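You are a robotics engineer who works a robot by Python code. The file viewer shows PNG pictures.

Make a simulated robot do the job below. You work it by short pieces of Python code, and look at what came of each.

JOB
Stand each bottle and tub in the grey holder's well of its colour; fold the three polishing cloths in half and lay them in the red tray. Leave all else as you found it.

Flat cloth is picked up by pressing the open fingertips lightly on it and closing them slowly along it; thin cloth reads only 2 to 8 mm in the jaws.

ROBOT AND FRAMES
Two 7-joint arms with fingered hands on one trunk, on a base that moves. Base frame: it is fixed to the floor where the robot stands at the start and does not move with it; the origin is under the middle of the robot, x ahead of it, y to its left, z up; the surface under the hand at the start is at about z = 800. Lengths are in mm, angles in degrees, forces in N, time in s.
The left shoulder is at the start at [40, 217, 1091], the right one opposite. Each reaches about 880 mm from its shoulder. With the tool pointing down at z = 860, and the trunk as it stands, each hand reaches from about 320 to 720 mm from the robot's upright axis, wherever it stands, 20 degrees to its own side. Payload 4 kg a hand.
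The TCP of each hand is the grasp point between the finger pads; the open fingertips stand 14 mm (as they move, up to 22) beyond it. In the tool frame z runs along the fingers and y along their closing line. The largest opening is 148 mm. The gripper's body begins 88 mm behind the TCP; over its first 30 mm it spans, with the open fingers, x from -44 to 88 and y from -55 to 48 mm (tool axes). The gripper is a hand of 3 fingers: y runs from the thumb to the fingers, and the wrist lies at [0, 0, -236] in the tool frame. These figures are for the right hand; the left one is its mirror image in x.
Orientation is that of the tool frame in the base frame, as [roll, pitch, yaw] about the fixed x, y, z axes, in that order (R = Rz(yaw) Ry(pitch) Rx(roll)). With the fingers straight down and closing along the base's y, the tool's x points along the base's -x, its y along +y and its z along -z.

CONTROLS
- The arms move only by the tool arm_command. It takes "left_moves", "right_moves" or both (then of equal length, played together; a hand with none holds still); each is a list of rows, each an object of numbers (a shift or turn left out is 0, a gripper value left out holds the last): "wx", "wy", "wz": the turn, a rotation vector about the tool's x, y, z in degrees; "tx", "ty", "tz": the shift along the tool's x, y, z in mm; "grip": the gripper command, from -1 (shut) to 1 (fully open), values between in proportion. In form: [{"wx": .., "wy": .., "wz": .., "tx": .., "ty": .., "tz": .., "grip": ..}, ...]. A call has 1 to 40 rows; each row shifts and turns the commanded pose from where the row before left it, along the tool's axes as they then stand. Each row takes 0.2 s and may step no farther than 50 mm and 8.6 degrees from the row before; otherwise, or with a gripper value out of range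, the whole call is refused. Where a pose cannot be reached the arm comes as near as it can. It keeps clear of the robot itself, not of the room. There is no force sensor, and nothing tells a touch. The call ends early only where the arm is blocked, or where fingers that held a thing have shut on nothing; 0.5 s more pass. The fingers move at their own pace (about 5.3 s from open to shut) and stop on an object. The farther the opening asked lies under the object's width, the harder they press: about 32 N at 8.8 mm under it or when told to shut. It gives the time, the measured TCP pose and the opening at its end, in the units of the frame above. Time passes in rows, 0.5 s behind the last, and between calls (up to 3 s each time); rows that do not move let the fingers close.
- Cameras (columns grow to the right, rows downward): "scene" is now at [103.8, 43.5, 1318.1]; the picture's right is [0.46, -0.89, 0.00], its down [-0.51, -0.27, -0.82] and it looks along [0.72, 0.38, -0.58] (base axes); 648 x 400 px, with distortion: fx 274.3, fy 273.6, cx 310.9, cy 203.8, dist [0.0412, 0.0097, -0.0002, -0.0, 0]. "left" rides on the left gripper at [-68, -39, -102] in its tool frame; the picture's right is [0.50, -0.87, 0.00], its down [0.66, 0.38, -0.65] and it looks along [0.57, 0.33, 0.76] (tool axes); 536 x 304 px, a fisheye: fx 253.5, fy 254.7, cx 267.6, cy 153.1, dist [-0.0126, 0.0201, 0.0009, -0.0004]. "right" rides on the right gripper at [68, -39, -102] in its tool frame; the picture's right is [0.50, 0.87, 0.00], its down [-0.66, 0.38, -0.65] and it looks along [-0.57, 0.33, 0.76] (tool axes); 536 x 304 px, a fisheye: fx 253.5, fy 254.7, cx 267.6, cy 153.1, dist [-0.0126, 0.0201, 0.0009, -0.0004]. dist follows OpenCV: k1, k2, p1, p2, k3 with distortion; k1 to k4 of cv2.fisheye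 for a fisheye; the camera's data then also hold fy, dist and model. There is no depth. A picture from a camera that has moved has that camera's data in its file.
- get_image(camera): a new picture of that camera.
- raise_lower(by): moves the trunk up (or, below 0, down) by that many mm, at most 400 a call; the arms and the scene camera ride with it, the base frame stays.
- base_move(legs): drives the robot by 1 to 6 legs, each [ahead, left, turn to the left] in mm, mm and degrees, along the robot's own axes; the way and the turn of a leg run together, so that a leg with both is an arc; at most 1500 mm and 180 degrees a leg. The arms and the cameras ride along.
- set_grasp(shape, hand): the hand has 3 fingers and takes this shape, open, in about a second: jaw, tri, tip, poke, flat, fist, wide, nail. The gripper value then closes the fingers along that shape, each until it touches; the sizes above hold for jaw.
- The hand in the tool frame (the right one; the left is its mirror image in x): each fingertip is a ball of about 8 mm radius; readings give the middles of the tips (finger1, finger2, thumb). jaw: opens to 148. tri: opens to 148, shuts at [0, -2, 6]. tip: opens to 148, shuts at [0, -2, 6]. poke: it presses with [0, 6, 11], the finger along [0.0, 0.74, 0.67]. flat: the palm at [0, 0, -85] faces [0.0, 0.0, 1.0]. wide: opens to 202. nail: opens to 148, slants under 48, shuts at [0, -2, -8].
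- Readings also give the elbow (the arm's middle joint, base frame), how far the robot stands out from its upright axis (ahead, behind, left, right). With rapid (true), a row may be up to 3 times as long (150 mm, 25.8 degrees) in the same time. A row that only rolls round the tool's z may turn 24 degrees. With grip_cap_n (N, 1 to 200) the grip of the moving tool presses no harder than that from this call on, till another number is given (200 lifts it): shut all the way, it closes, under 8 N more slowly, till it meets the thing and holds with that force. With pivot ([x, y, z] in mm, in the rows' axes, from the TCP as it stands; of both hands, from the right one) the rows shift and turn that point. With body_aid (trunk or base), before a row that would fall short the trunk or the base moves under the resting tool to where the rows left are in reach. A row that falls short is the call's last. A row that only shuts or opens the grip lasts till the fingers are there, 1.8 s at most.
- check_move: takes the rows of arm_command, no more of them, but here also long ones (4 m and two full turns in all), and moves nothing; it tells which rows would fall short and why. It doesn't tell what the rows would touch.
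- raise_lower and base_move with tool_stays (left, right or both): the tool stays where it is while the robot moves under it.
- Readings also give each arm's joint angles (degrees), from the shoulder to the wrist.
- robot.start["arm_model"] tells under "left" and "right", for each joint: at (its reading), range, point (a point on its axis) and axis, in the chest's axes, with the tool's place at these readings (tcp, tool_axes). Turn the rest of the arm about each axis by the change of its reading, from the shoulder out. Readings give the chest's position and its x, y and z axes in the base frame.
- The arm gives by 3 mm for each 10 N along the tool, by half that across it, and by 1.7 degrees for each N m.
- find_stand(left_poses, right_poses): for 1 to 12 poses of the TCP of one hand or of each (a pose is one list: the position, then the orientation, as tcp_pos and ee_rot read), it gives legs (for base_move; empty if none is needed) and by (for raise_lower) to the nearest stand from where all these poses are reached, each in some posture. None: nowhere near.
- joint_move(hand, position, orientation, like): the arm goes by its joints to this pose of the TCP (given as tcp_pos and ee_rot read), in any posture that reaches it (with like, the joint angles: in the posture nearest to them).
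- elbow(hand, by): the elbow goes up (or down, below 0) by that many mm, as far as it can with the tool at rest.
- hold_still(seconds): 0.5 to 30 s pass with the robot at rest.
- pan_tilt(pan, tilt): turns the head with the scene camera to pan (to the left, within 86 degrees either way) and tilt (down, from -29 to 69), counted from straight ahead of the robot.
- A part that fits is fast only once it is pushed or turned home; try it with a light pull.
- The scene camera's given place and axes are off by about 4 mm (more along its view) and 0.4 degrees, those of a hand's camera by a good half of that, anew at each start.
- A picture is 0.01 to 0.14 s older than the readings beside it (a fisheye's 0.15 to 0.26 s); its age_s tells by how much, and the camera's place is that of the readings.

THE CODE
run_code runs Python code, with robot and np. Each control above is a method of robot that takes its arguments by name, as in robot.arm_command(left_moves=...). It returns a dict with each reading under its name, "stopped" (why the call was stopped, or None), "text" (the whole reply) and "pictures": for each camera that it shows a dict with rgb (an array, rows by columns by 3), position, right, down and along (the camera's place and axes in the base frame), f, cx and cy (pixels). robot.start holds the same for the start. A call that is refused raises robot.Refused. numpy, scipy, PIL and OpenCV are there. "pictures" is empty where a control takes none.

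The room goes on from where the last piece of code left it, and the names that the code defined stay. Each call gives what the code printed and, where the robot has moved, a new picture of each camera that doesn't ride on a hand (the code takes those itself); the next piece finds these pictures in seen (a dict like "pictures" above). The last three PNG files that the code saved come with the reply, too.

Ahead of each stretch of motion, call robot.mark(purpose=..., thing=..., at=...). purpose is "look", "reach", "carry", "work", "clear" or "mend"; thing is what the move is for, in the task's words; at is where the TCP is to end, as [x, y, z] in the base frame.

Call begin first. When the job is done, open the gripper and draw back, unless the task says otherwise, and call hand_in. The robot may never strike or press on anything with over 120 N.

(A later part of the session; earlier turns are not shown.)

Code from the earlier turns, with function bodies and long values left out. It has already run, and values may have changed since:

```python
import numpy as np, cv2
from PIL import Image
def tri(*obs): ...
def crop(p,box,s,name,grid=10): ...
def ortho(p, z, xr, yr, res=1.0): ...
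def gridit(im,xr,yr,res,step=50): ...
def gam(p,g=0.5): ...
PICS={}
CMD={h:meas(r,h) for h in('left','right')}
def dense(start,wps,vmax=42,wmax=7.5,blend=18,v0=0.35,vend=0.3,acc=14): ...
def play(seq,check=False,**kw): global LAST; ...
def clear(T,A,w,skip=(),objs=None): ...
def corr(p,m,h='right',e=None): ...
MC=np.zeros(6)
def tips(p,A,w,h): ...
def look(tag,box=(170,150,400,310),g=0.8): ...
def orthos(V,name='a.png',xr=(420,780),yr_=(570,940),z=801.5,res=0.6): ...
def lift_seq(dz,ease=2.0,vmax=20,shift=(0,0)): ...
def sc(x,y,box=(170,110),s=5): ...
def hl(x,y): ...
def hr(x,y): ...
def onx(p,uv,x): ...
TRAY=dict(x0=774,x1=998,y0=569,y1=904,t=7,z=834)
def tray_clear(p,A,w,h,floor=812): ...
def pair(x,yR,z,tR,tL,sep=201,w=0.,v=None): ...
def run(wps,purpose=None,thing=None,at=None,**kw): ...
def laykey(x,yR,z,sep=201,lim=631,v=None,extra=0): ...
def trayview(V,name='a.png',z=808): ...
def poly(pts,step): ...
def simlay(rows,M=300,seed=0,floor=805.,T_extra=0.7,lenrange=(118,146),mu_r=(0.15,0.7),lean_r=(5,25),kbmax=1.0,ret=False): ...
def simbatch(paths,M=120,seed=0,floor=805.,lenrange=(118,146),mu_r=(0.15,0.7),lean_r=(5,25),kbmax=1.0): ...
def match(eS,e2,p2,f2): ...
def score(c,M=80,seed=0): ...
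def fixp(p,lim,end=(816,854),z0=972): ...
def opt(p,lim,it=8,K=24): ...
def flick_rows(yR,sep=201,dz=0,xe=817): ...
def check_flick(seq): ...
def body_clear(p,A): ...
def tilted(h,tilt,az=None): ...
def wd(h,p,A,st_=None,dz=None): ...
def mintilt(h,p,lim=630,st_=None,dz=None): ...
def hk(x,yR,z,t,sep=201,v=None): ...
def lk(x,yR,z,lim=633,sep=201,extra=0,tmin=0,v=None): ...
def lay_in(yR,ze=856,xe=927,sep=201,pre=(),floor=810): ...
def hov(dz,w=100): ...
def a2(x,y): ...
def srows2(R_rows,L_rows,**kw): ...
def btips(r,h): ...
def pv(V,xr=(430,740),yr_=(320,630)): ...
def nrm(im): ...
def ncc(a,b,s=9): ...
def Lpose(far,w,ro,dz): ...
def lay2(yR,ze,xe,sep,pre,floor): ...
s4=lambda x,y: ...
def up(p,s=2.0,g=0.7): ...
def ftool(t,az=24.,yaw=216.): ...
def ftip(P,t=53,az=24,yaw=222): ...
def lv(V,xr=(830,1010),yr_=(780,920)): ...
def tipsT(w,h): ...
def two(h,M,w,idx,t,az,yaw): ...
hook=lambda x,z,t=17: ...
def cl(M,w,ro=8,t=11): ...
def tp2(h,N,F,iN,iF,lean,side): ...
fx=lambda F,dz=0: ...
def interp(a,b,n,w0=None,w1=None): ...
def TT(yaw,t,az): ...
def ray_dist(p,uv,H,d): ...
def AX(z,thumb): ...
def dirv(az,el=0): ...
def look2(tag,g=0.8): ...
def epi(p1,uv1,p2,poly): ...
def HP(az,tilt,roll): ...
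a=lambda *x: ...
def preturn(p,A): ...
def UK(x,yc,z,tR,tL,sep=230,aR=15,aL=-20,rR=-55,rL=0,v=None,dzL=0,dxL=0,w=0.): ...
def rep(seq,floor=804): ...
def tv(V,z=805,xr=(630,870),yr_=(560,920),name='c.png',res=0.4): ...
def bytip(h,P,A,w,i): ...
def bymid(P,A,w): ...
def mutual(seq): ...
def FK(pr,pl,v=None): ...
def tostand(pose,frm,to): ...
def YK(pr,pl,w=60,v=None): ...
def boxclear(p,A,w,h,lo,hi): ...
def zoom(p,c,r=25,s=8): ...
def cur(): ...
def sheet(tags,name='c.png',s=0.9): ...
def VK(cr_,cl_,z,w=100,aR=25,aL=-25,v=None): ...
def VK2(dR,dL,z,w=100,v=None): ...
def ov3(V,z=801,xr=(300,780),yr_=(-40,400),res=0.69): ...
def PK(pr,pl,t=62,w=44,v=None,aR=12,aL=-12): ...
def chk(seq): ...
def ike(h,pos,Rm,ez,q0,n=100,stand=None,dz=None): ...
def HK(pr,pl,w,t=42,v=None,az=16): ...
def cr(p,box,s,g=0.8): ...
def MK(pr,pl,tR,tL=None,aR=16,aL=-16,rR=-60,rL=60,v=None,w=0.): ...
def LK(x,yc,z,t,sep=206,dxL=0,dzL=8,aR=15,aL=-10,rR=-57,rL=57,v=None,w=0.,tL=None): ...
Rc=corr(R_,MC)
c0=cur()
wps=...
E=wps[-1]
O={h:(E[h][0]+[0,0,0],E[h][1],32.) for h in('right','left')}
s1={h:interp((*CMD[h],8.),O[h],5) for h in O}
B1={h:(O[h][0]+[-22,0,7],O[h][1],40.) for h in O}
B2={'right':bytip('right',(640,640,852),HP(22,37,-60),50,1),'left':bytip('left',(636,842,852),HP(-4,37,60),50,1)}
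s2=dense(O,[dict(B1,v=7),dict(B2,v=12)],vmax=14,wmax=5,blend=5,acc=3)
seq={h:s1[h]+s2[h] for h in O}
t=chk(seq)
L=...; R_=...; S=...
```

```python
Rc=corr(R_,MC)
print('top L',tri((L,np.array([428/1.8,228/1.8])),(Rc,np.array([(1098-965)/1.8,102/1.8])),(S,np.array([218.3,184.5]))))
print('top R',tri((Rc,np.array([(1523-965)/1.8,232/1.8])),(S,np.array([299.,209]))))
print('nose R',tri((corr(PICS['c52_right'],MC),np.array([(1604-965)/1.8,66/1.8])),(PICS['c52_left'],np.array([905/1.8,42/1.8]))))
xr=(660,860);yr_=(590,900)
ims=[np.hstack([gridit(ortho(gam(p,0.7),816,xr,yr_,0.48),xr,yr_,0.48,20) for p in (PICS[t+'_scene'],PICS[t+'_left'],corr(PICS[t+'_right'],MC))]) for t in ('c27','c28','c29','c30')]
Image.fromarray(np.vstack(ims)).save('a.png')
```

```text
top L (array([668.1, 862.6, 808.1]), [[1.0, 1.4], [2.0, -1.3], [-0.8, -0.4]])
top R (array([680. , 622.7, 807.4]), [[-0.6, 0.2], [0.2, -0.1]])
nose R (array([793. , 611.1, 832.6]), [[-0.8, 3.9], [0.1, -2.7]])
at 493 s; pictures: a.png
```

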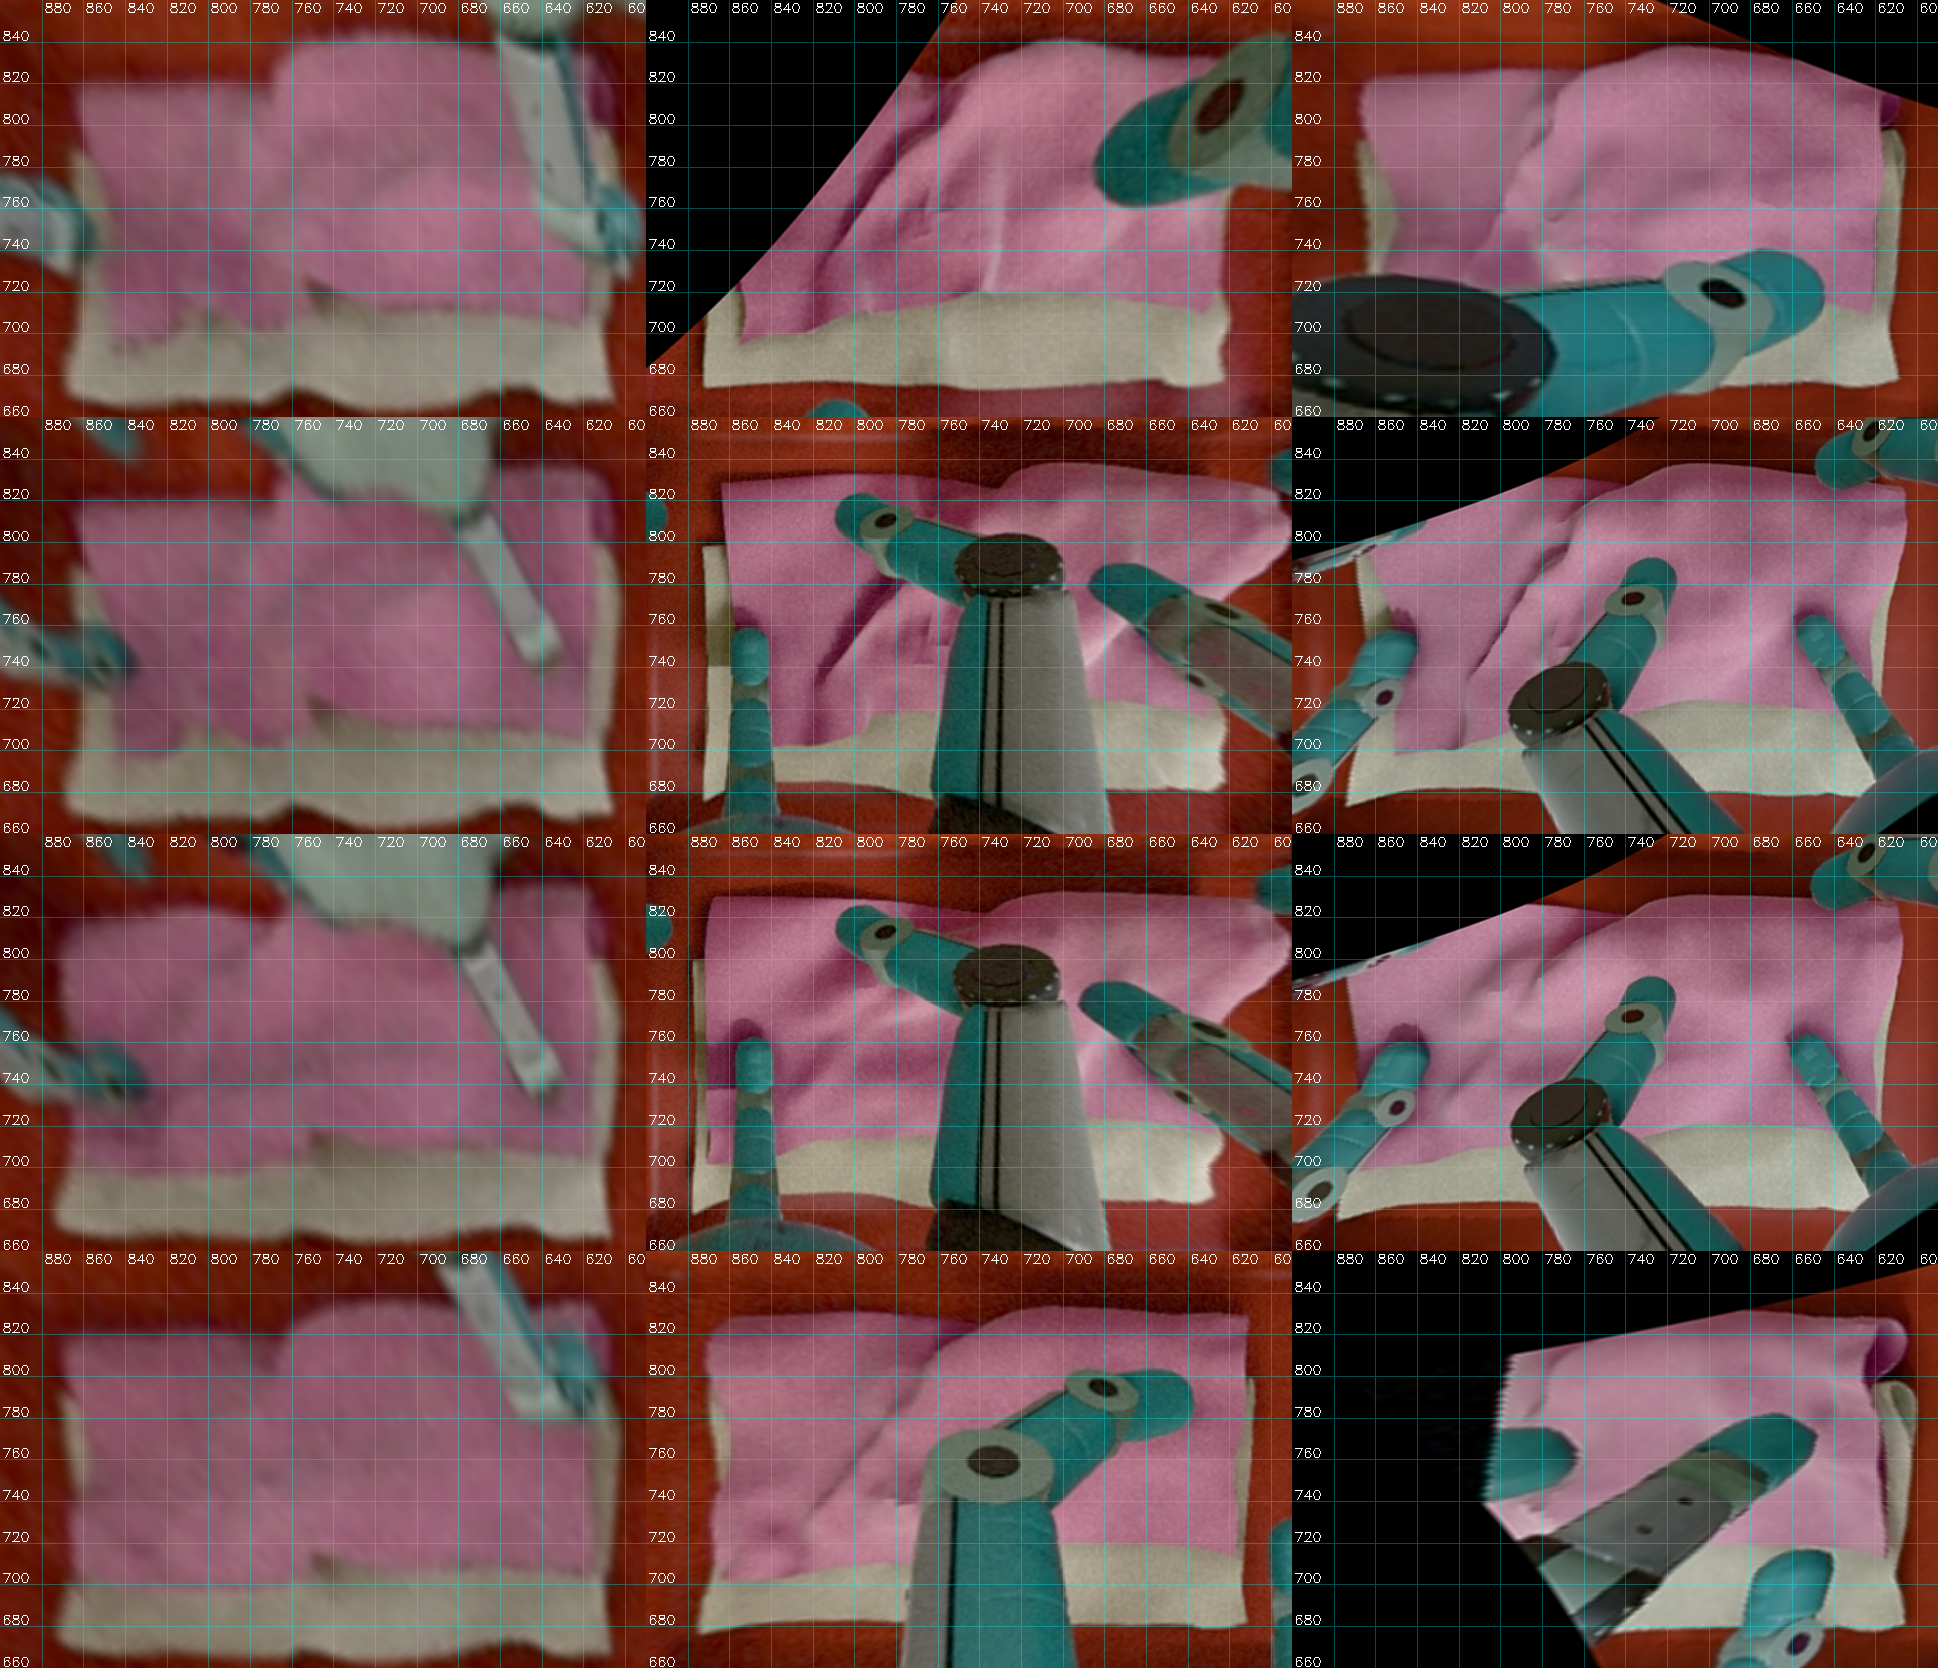

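```python
xr=(620,1040);yr_=(540,940)
ps_=[robot.start['pictures']['scene'],PICS['st1_scene'],corr(PICS['pink_hang_right'],MC),PICS['c50_scene'],PICS['c50_left'],corr(PICS['c50_right'],MC)]
ims=[gridit(ortho(gam(p,0.7),834,xr,yr_,0.62),xr,yr_,0.62,20) for p in ps_]
Image.fromarray(np.vstack([np.hstack(ims[:3]),np.hstack(ims[3:])])).save('a.png')
def TK(x,z,w=50,v=None,tR=40,aR=28,tL=37):
    k={'right':bytip('right',(x,636,z),HP(aR,tR,-60),w,1),'left':bytip('left',(x,840,z),HP(0,tL,60),w,1)}
    if v:k['v']=v
    return k
s1=dense(cur(),[TK(624,846),TK(626,820,v=10)],vmax=14,blend=5,acc=4)
s2=dense({h:s1[h][-1] for h in s1},[TK(774,820)],vmax=10,acc=2)
rep(s1,815);print([[tray_clear(*k,h,815) for k in s1[h]] for h in s1],[int(wd(h,*s2[h][-1][:2])) for h in s2],tips(*s2['right'][-1],'right'),min(clear(*k) for k in s2['right']))
print(chk({h:s1[h]+s2[h] for h in s1}))
```

```text
clear [4.5, 4.5] reach [483, 537] 6 rows
[[7.8, 8.6, 6.7, 5.3, 4.8, 4.5], [6.7, 7.9, 6.6, 5.3, 4.8, 4.5]] [595, 606] [[820.9 628.6 851.8]
 [774.  636.  820. ]
 [794.1 679.  851.8]] (156, 'yellow')
every row is in reach
at 493 s; pictures: scene, a.png
```

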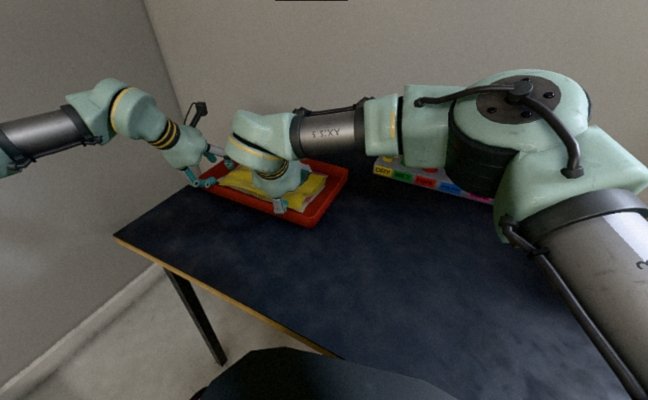

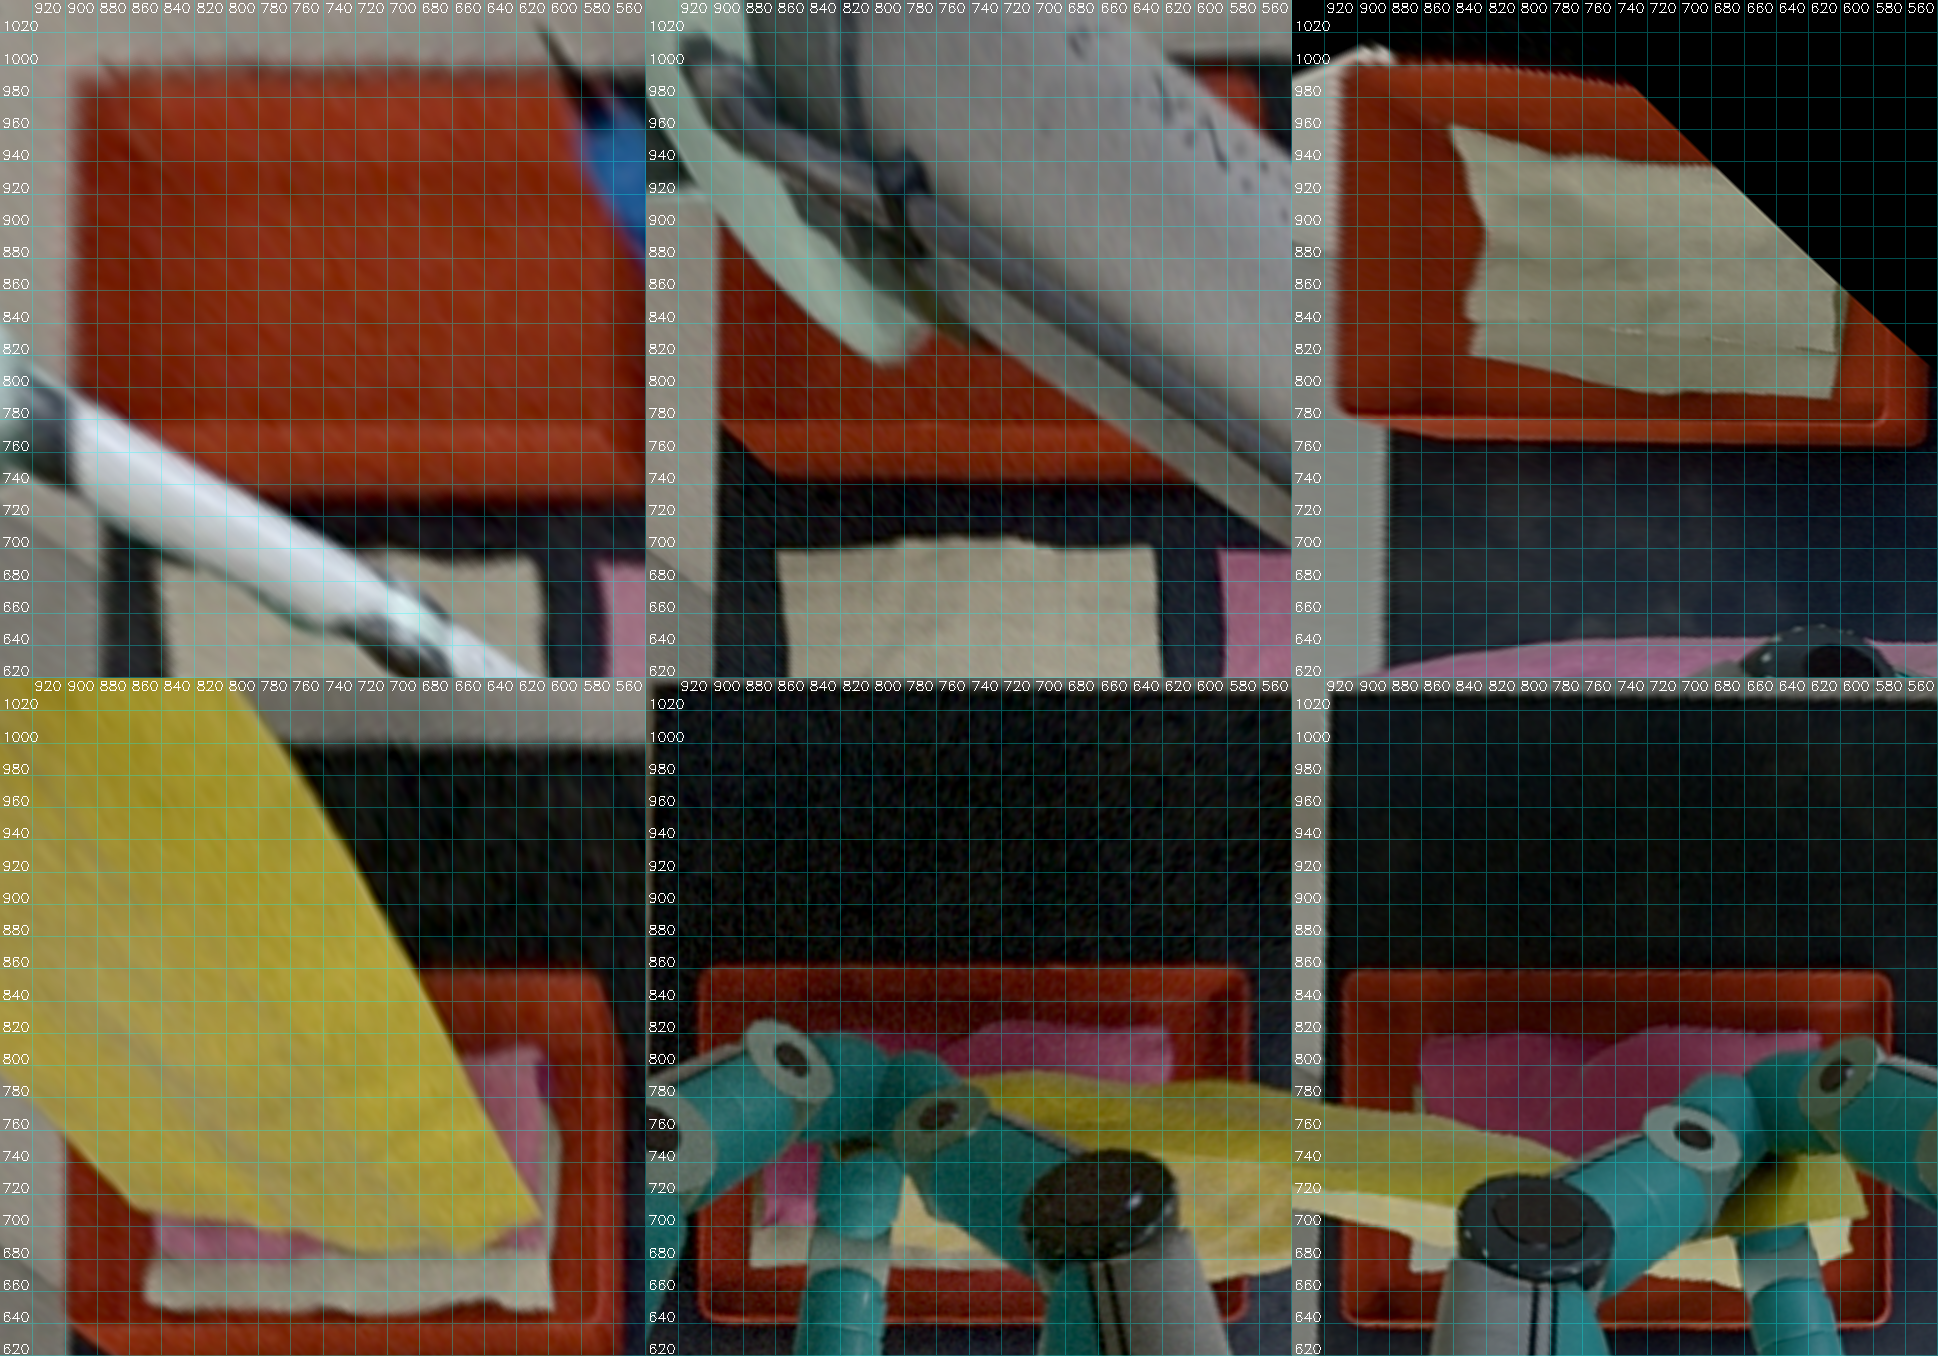

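```python
robot.mark(purpose='reach',thing='red tray',at=s1['right'][-1][0].round().tolist())
r=play(s1)
s2=dense(cur(),[TK(640,820,v=5),TK(773,820,v=11)],vmax=11,blend=0,acc=2)
robot.mark(purpose='work',thing='red tray (slide back to its place)',at=s2['right'][-1][0].round().tolist())
r=play(s2);print(btips(r,'left'),btips(r,'right'));V=look2('c54');S,L,R_=V
xr=(740,1040);yr_=(540,940)
Image.fromarray(np.hstack([gridit(ortho(gam(p,0.7),834,xr,yr_,0.62),xr,yr_,0.62,20) for p in (S,L,corr(R_,MC))])).save('c.png')
```

```text
t 494.6 6 rows left at [648.7 840.1 844.8] off [-0.   0.1  0.1] ang [-0.2  0.1 -0.1] w 50.4 q [98, 65, -98, 99, -118, 63, -53] elb [231.0, 900.0, 1042.0] chest [158.8, 329.9, 1020.6]
t 494.6 6 rows right at [645.6 646.2 845.8] off [ 0.7  0.1 -0. ] ang [ 0.   0.  -0.1] w 49.3 q [105, -10, -107, 86, -139, 82, 10] elb [558.0, 307.0, 1105.0] chest [158.8, 329.9, 1020.6]
t 499.2 19 rows left at [796.4 839.9 843.9] off [ 0.7 -0.1 -0.8] ang [-0.2  0.1 -0.1] w 50.4 q [93, 40, -94, 59, -107, 62, -71] elb [371.0, 828.0, 1037.0] chest [160.0, 329.7, 1020.5]
t 499.2 19 rows right at [793.3 646.2 845.4] off [ 1.4  0.1 -0.4] ang [ 0.1  0.  -0.1] w 49.3 q [98, -10, -105, 54, -128, 68, -16] elb [566.0, 309.0, 1062.0] chest [160.0, 329.7, 1020.5]
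[[812.9, 867.9, 849.0], [774.6, 839.9, 819.8], [812.9, 810.6, 848.1]] [[821.1, 628.7, 852.0], [774.4, 635.7, 819.8], [794.8, 679.0, 851.0]]
at 499 s; pictures: scene, b.png, a.png, c.png
```

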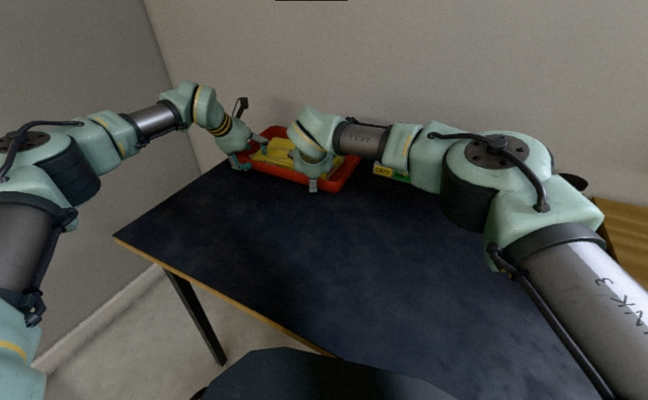

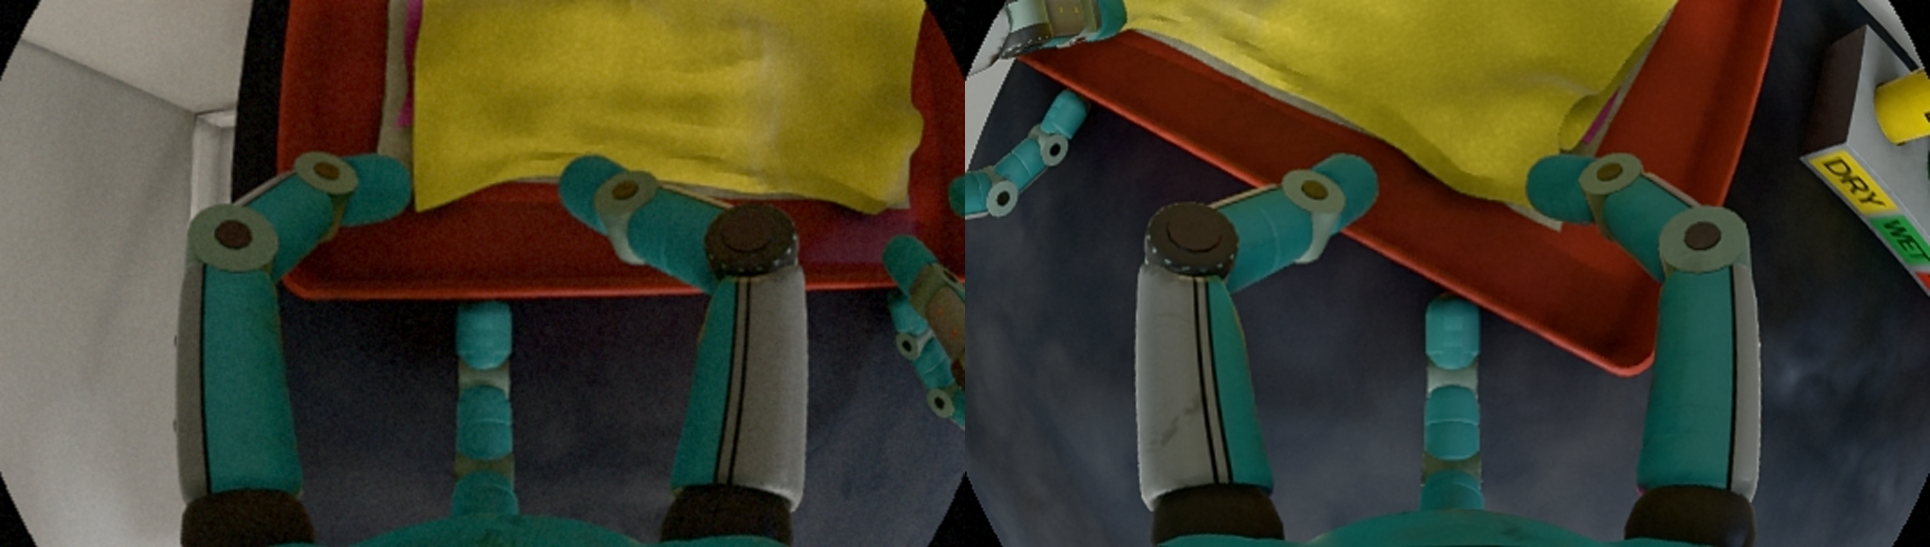

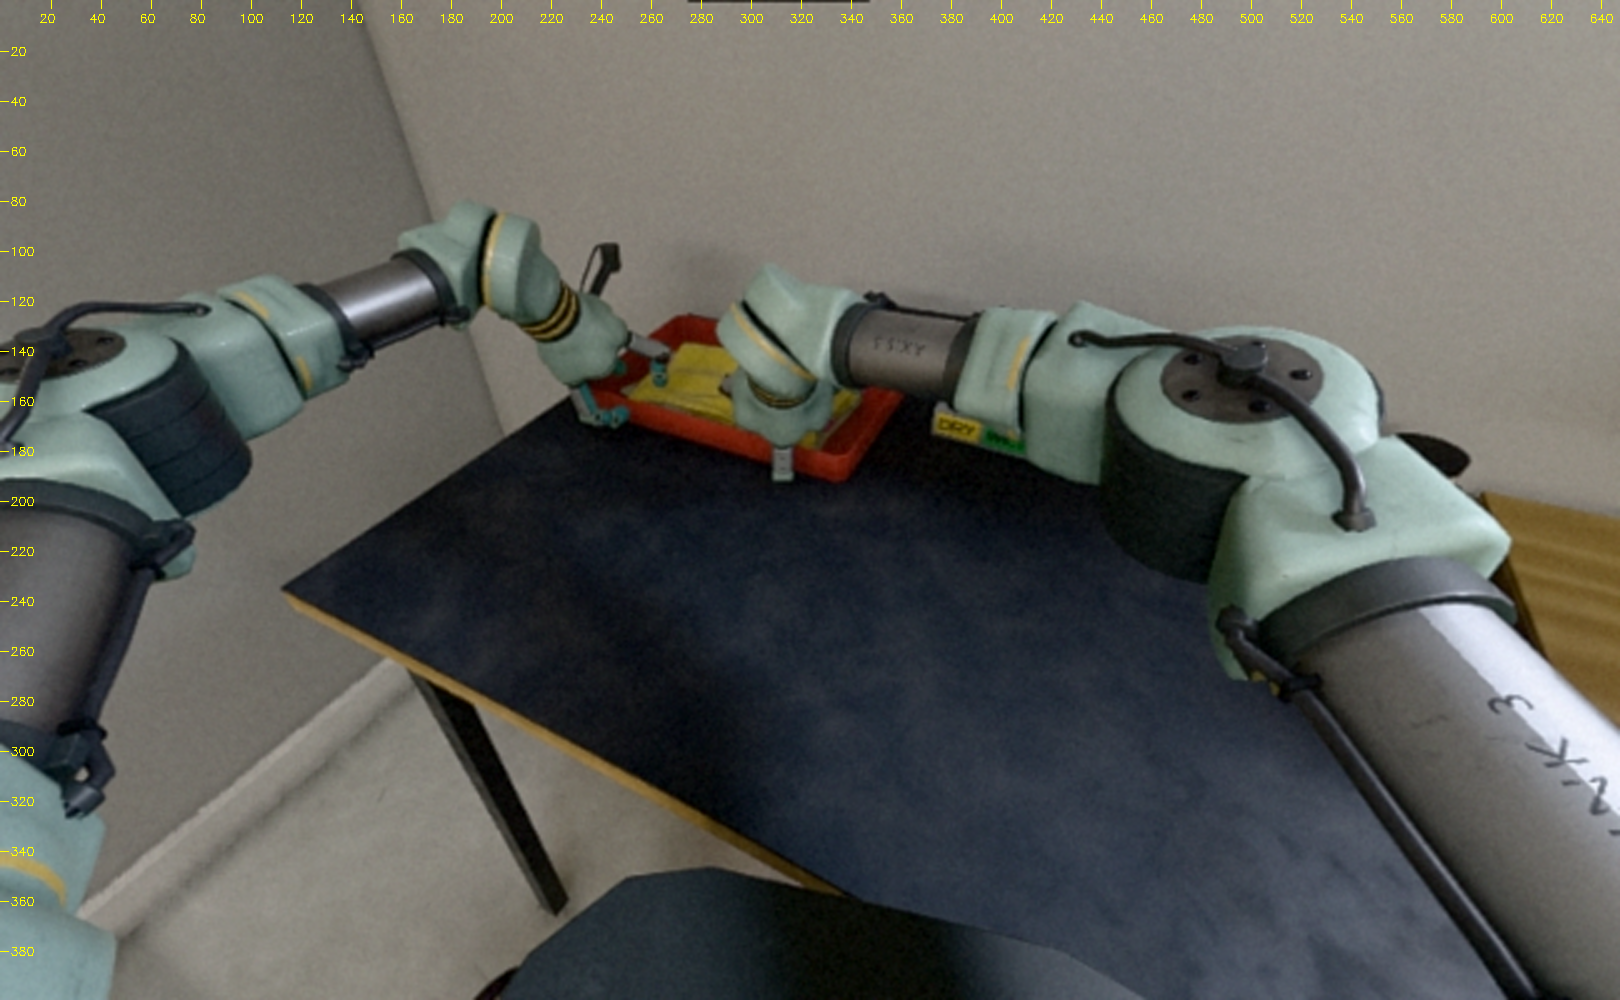

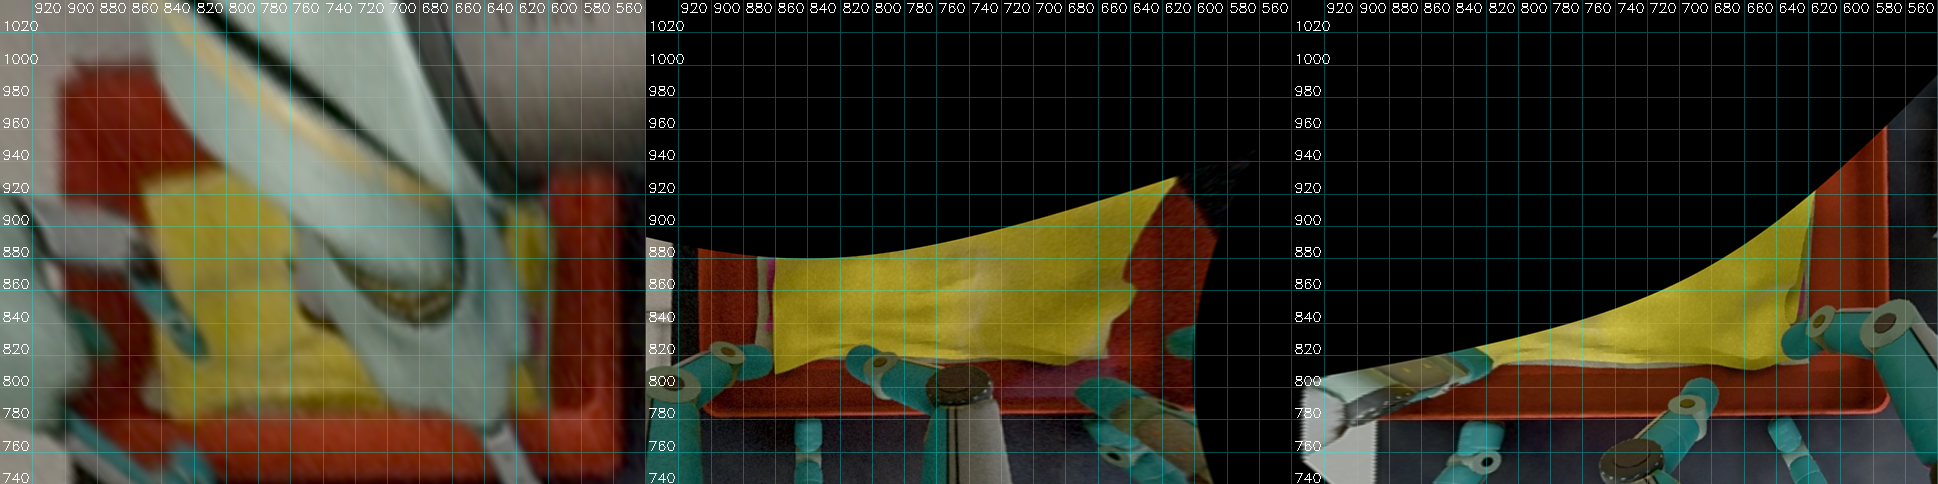

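```python
END=MK((610,420,1030),(580,800,1030),58,58,aR=30,aL=0,rR=-55,rL=55,w=130.)
mid=TK(735,850,w=62,v=14)
seq=dense(cur(),[mid,END],vmax=24,wmax=5,blend=12,acc=4)
TRAY.update(x0=781,x1=1001);rep(seq,830);print(mutual(seq),min(clear(*k) for k in seq['right']),min(tips(*k,h)[:,2].min() for h in seq for k in seq[h]))
t=chk(seq);print(t)
if 'every row is in reach' in t:
    robot.mark(purpose='clear',thing='red tray',at=END['right'][0].tolist())
    r=play(seq);V=look2('c55');S,L,R_=V
    xr=(760,1020);yr_=(550,930)
    Image.fromarray(np.vstack([gridit(ortho(gam(p,0.65),820,xr,yr_,0.42),xr,yr_,0.42,20) for p in (S,L,corr(R_,MC))])).save('c.png')
```

```text
clear [2.0, 2.0] reach [590, 602] 22 rows
76 (161, 'yellow') 823.6
every row is in reach
t 504.2 22 rows left at [ 580.2  800.2 1029.6] off [ 0.2  0.2 -0.4] ang [-0.1  0.1 -0.2] w 129.2 q [112, 78, -87, 122, -122, 69, -39] elb [140.0, 910.0, 1061.0] chest [158.0, 328.6, 1020.3]
t 504.2 22 rows right at [ 610.4  420.  1029.8] off [ 0.4  0.  -0.2] ang [-0.2  0.2 -0.2] w 129.2 q [130, 25, -100, 138, -147, 95, 23] elb [541.0, 73.0, 1236.0] chest [158.0, 328.6, 1020.3]
at 504 s; pictures: scene, b.png, a.png, c.png
```

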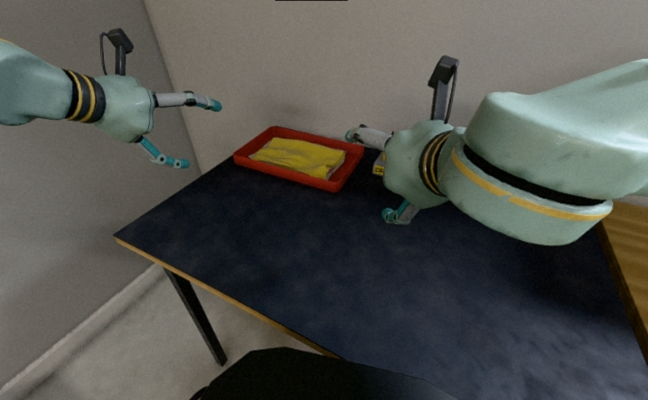

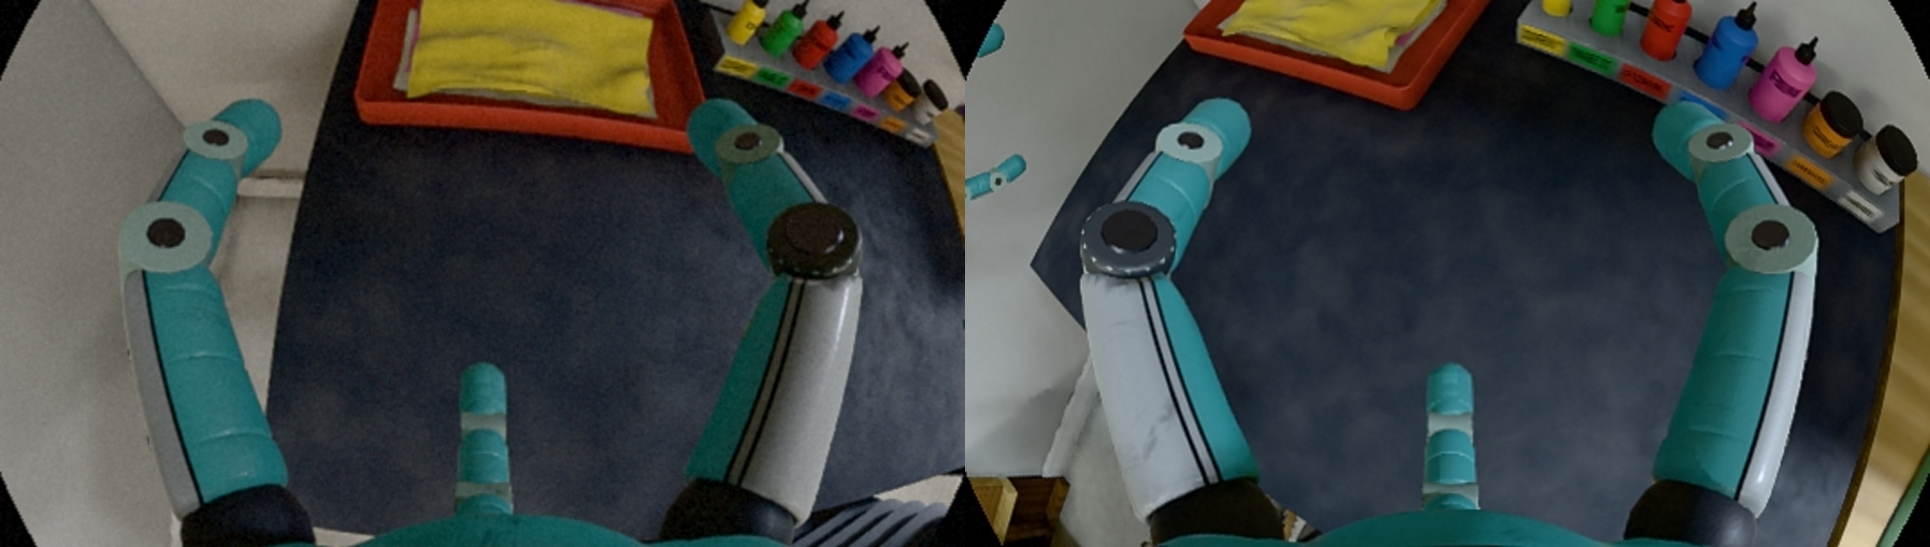

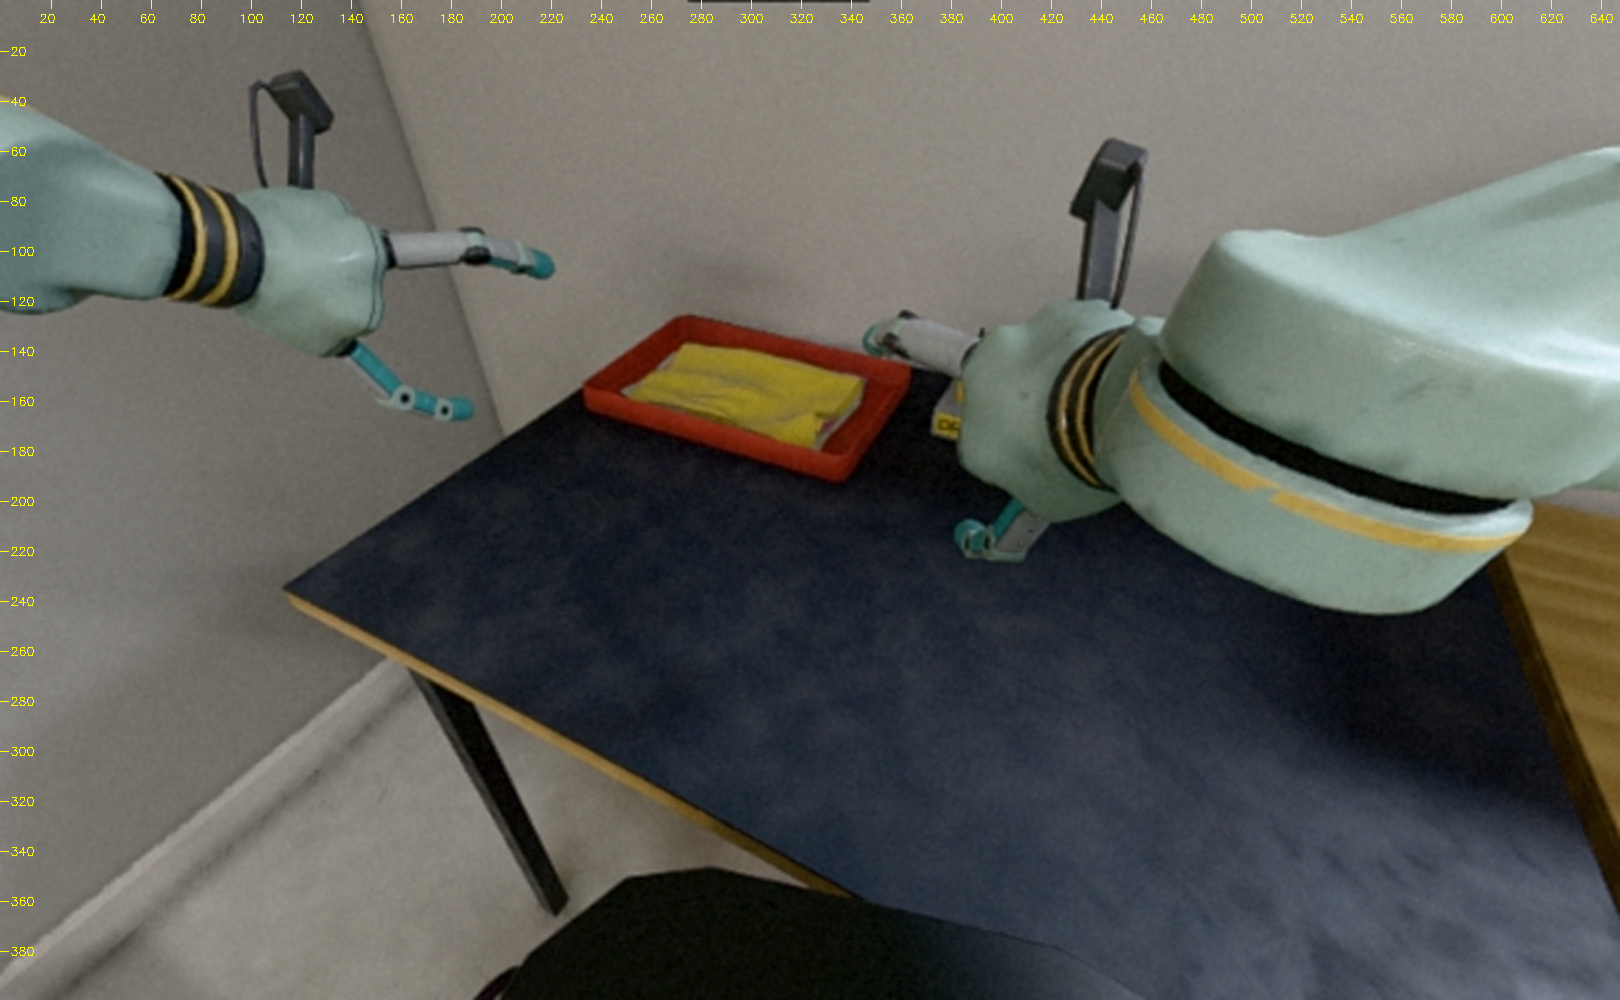

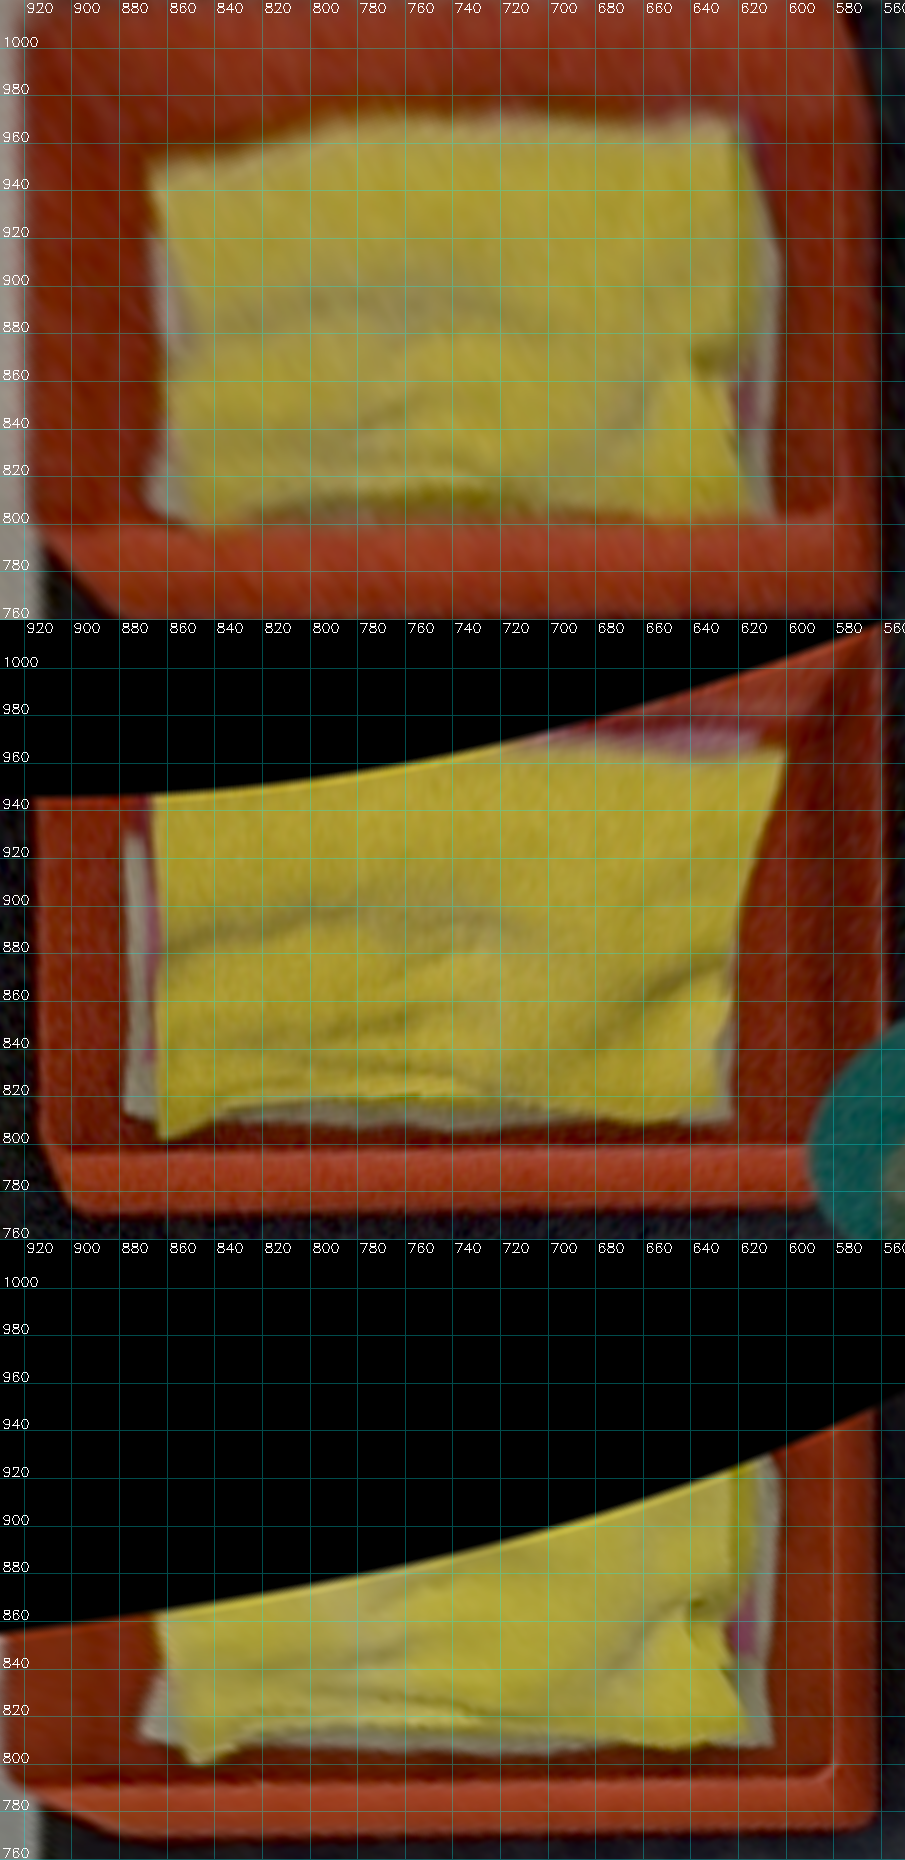

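```python
Image.fromarray(np.hstack([cr(R_,(290,0,536,140),4,0.8),cr(L,(380,0,536,140),4,0.8)])).save('a.png')
Image.fromarray(np.hstack([cr(PICS['c32_scene'],(420,100,648,320),4),cr(PICS['c49_scene'],(420,100,648,320),4)])).save('b.png')
Image.fromarray(cr(S,(225,115,375,200),11,0.7)).save('c.png')
```

```text
at 504 s; pictures: a.png, b.png, c.png
```

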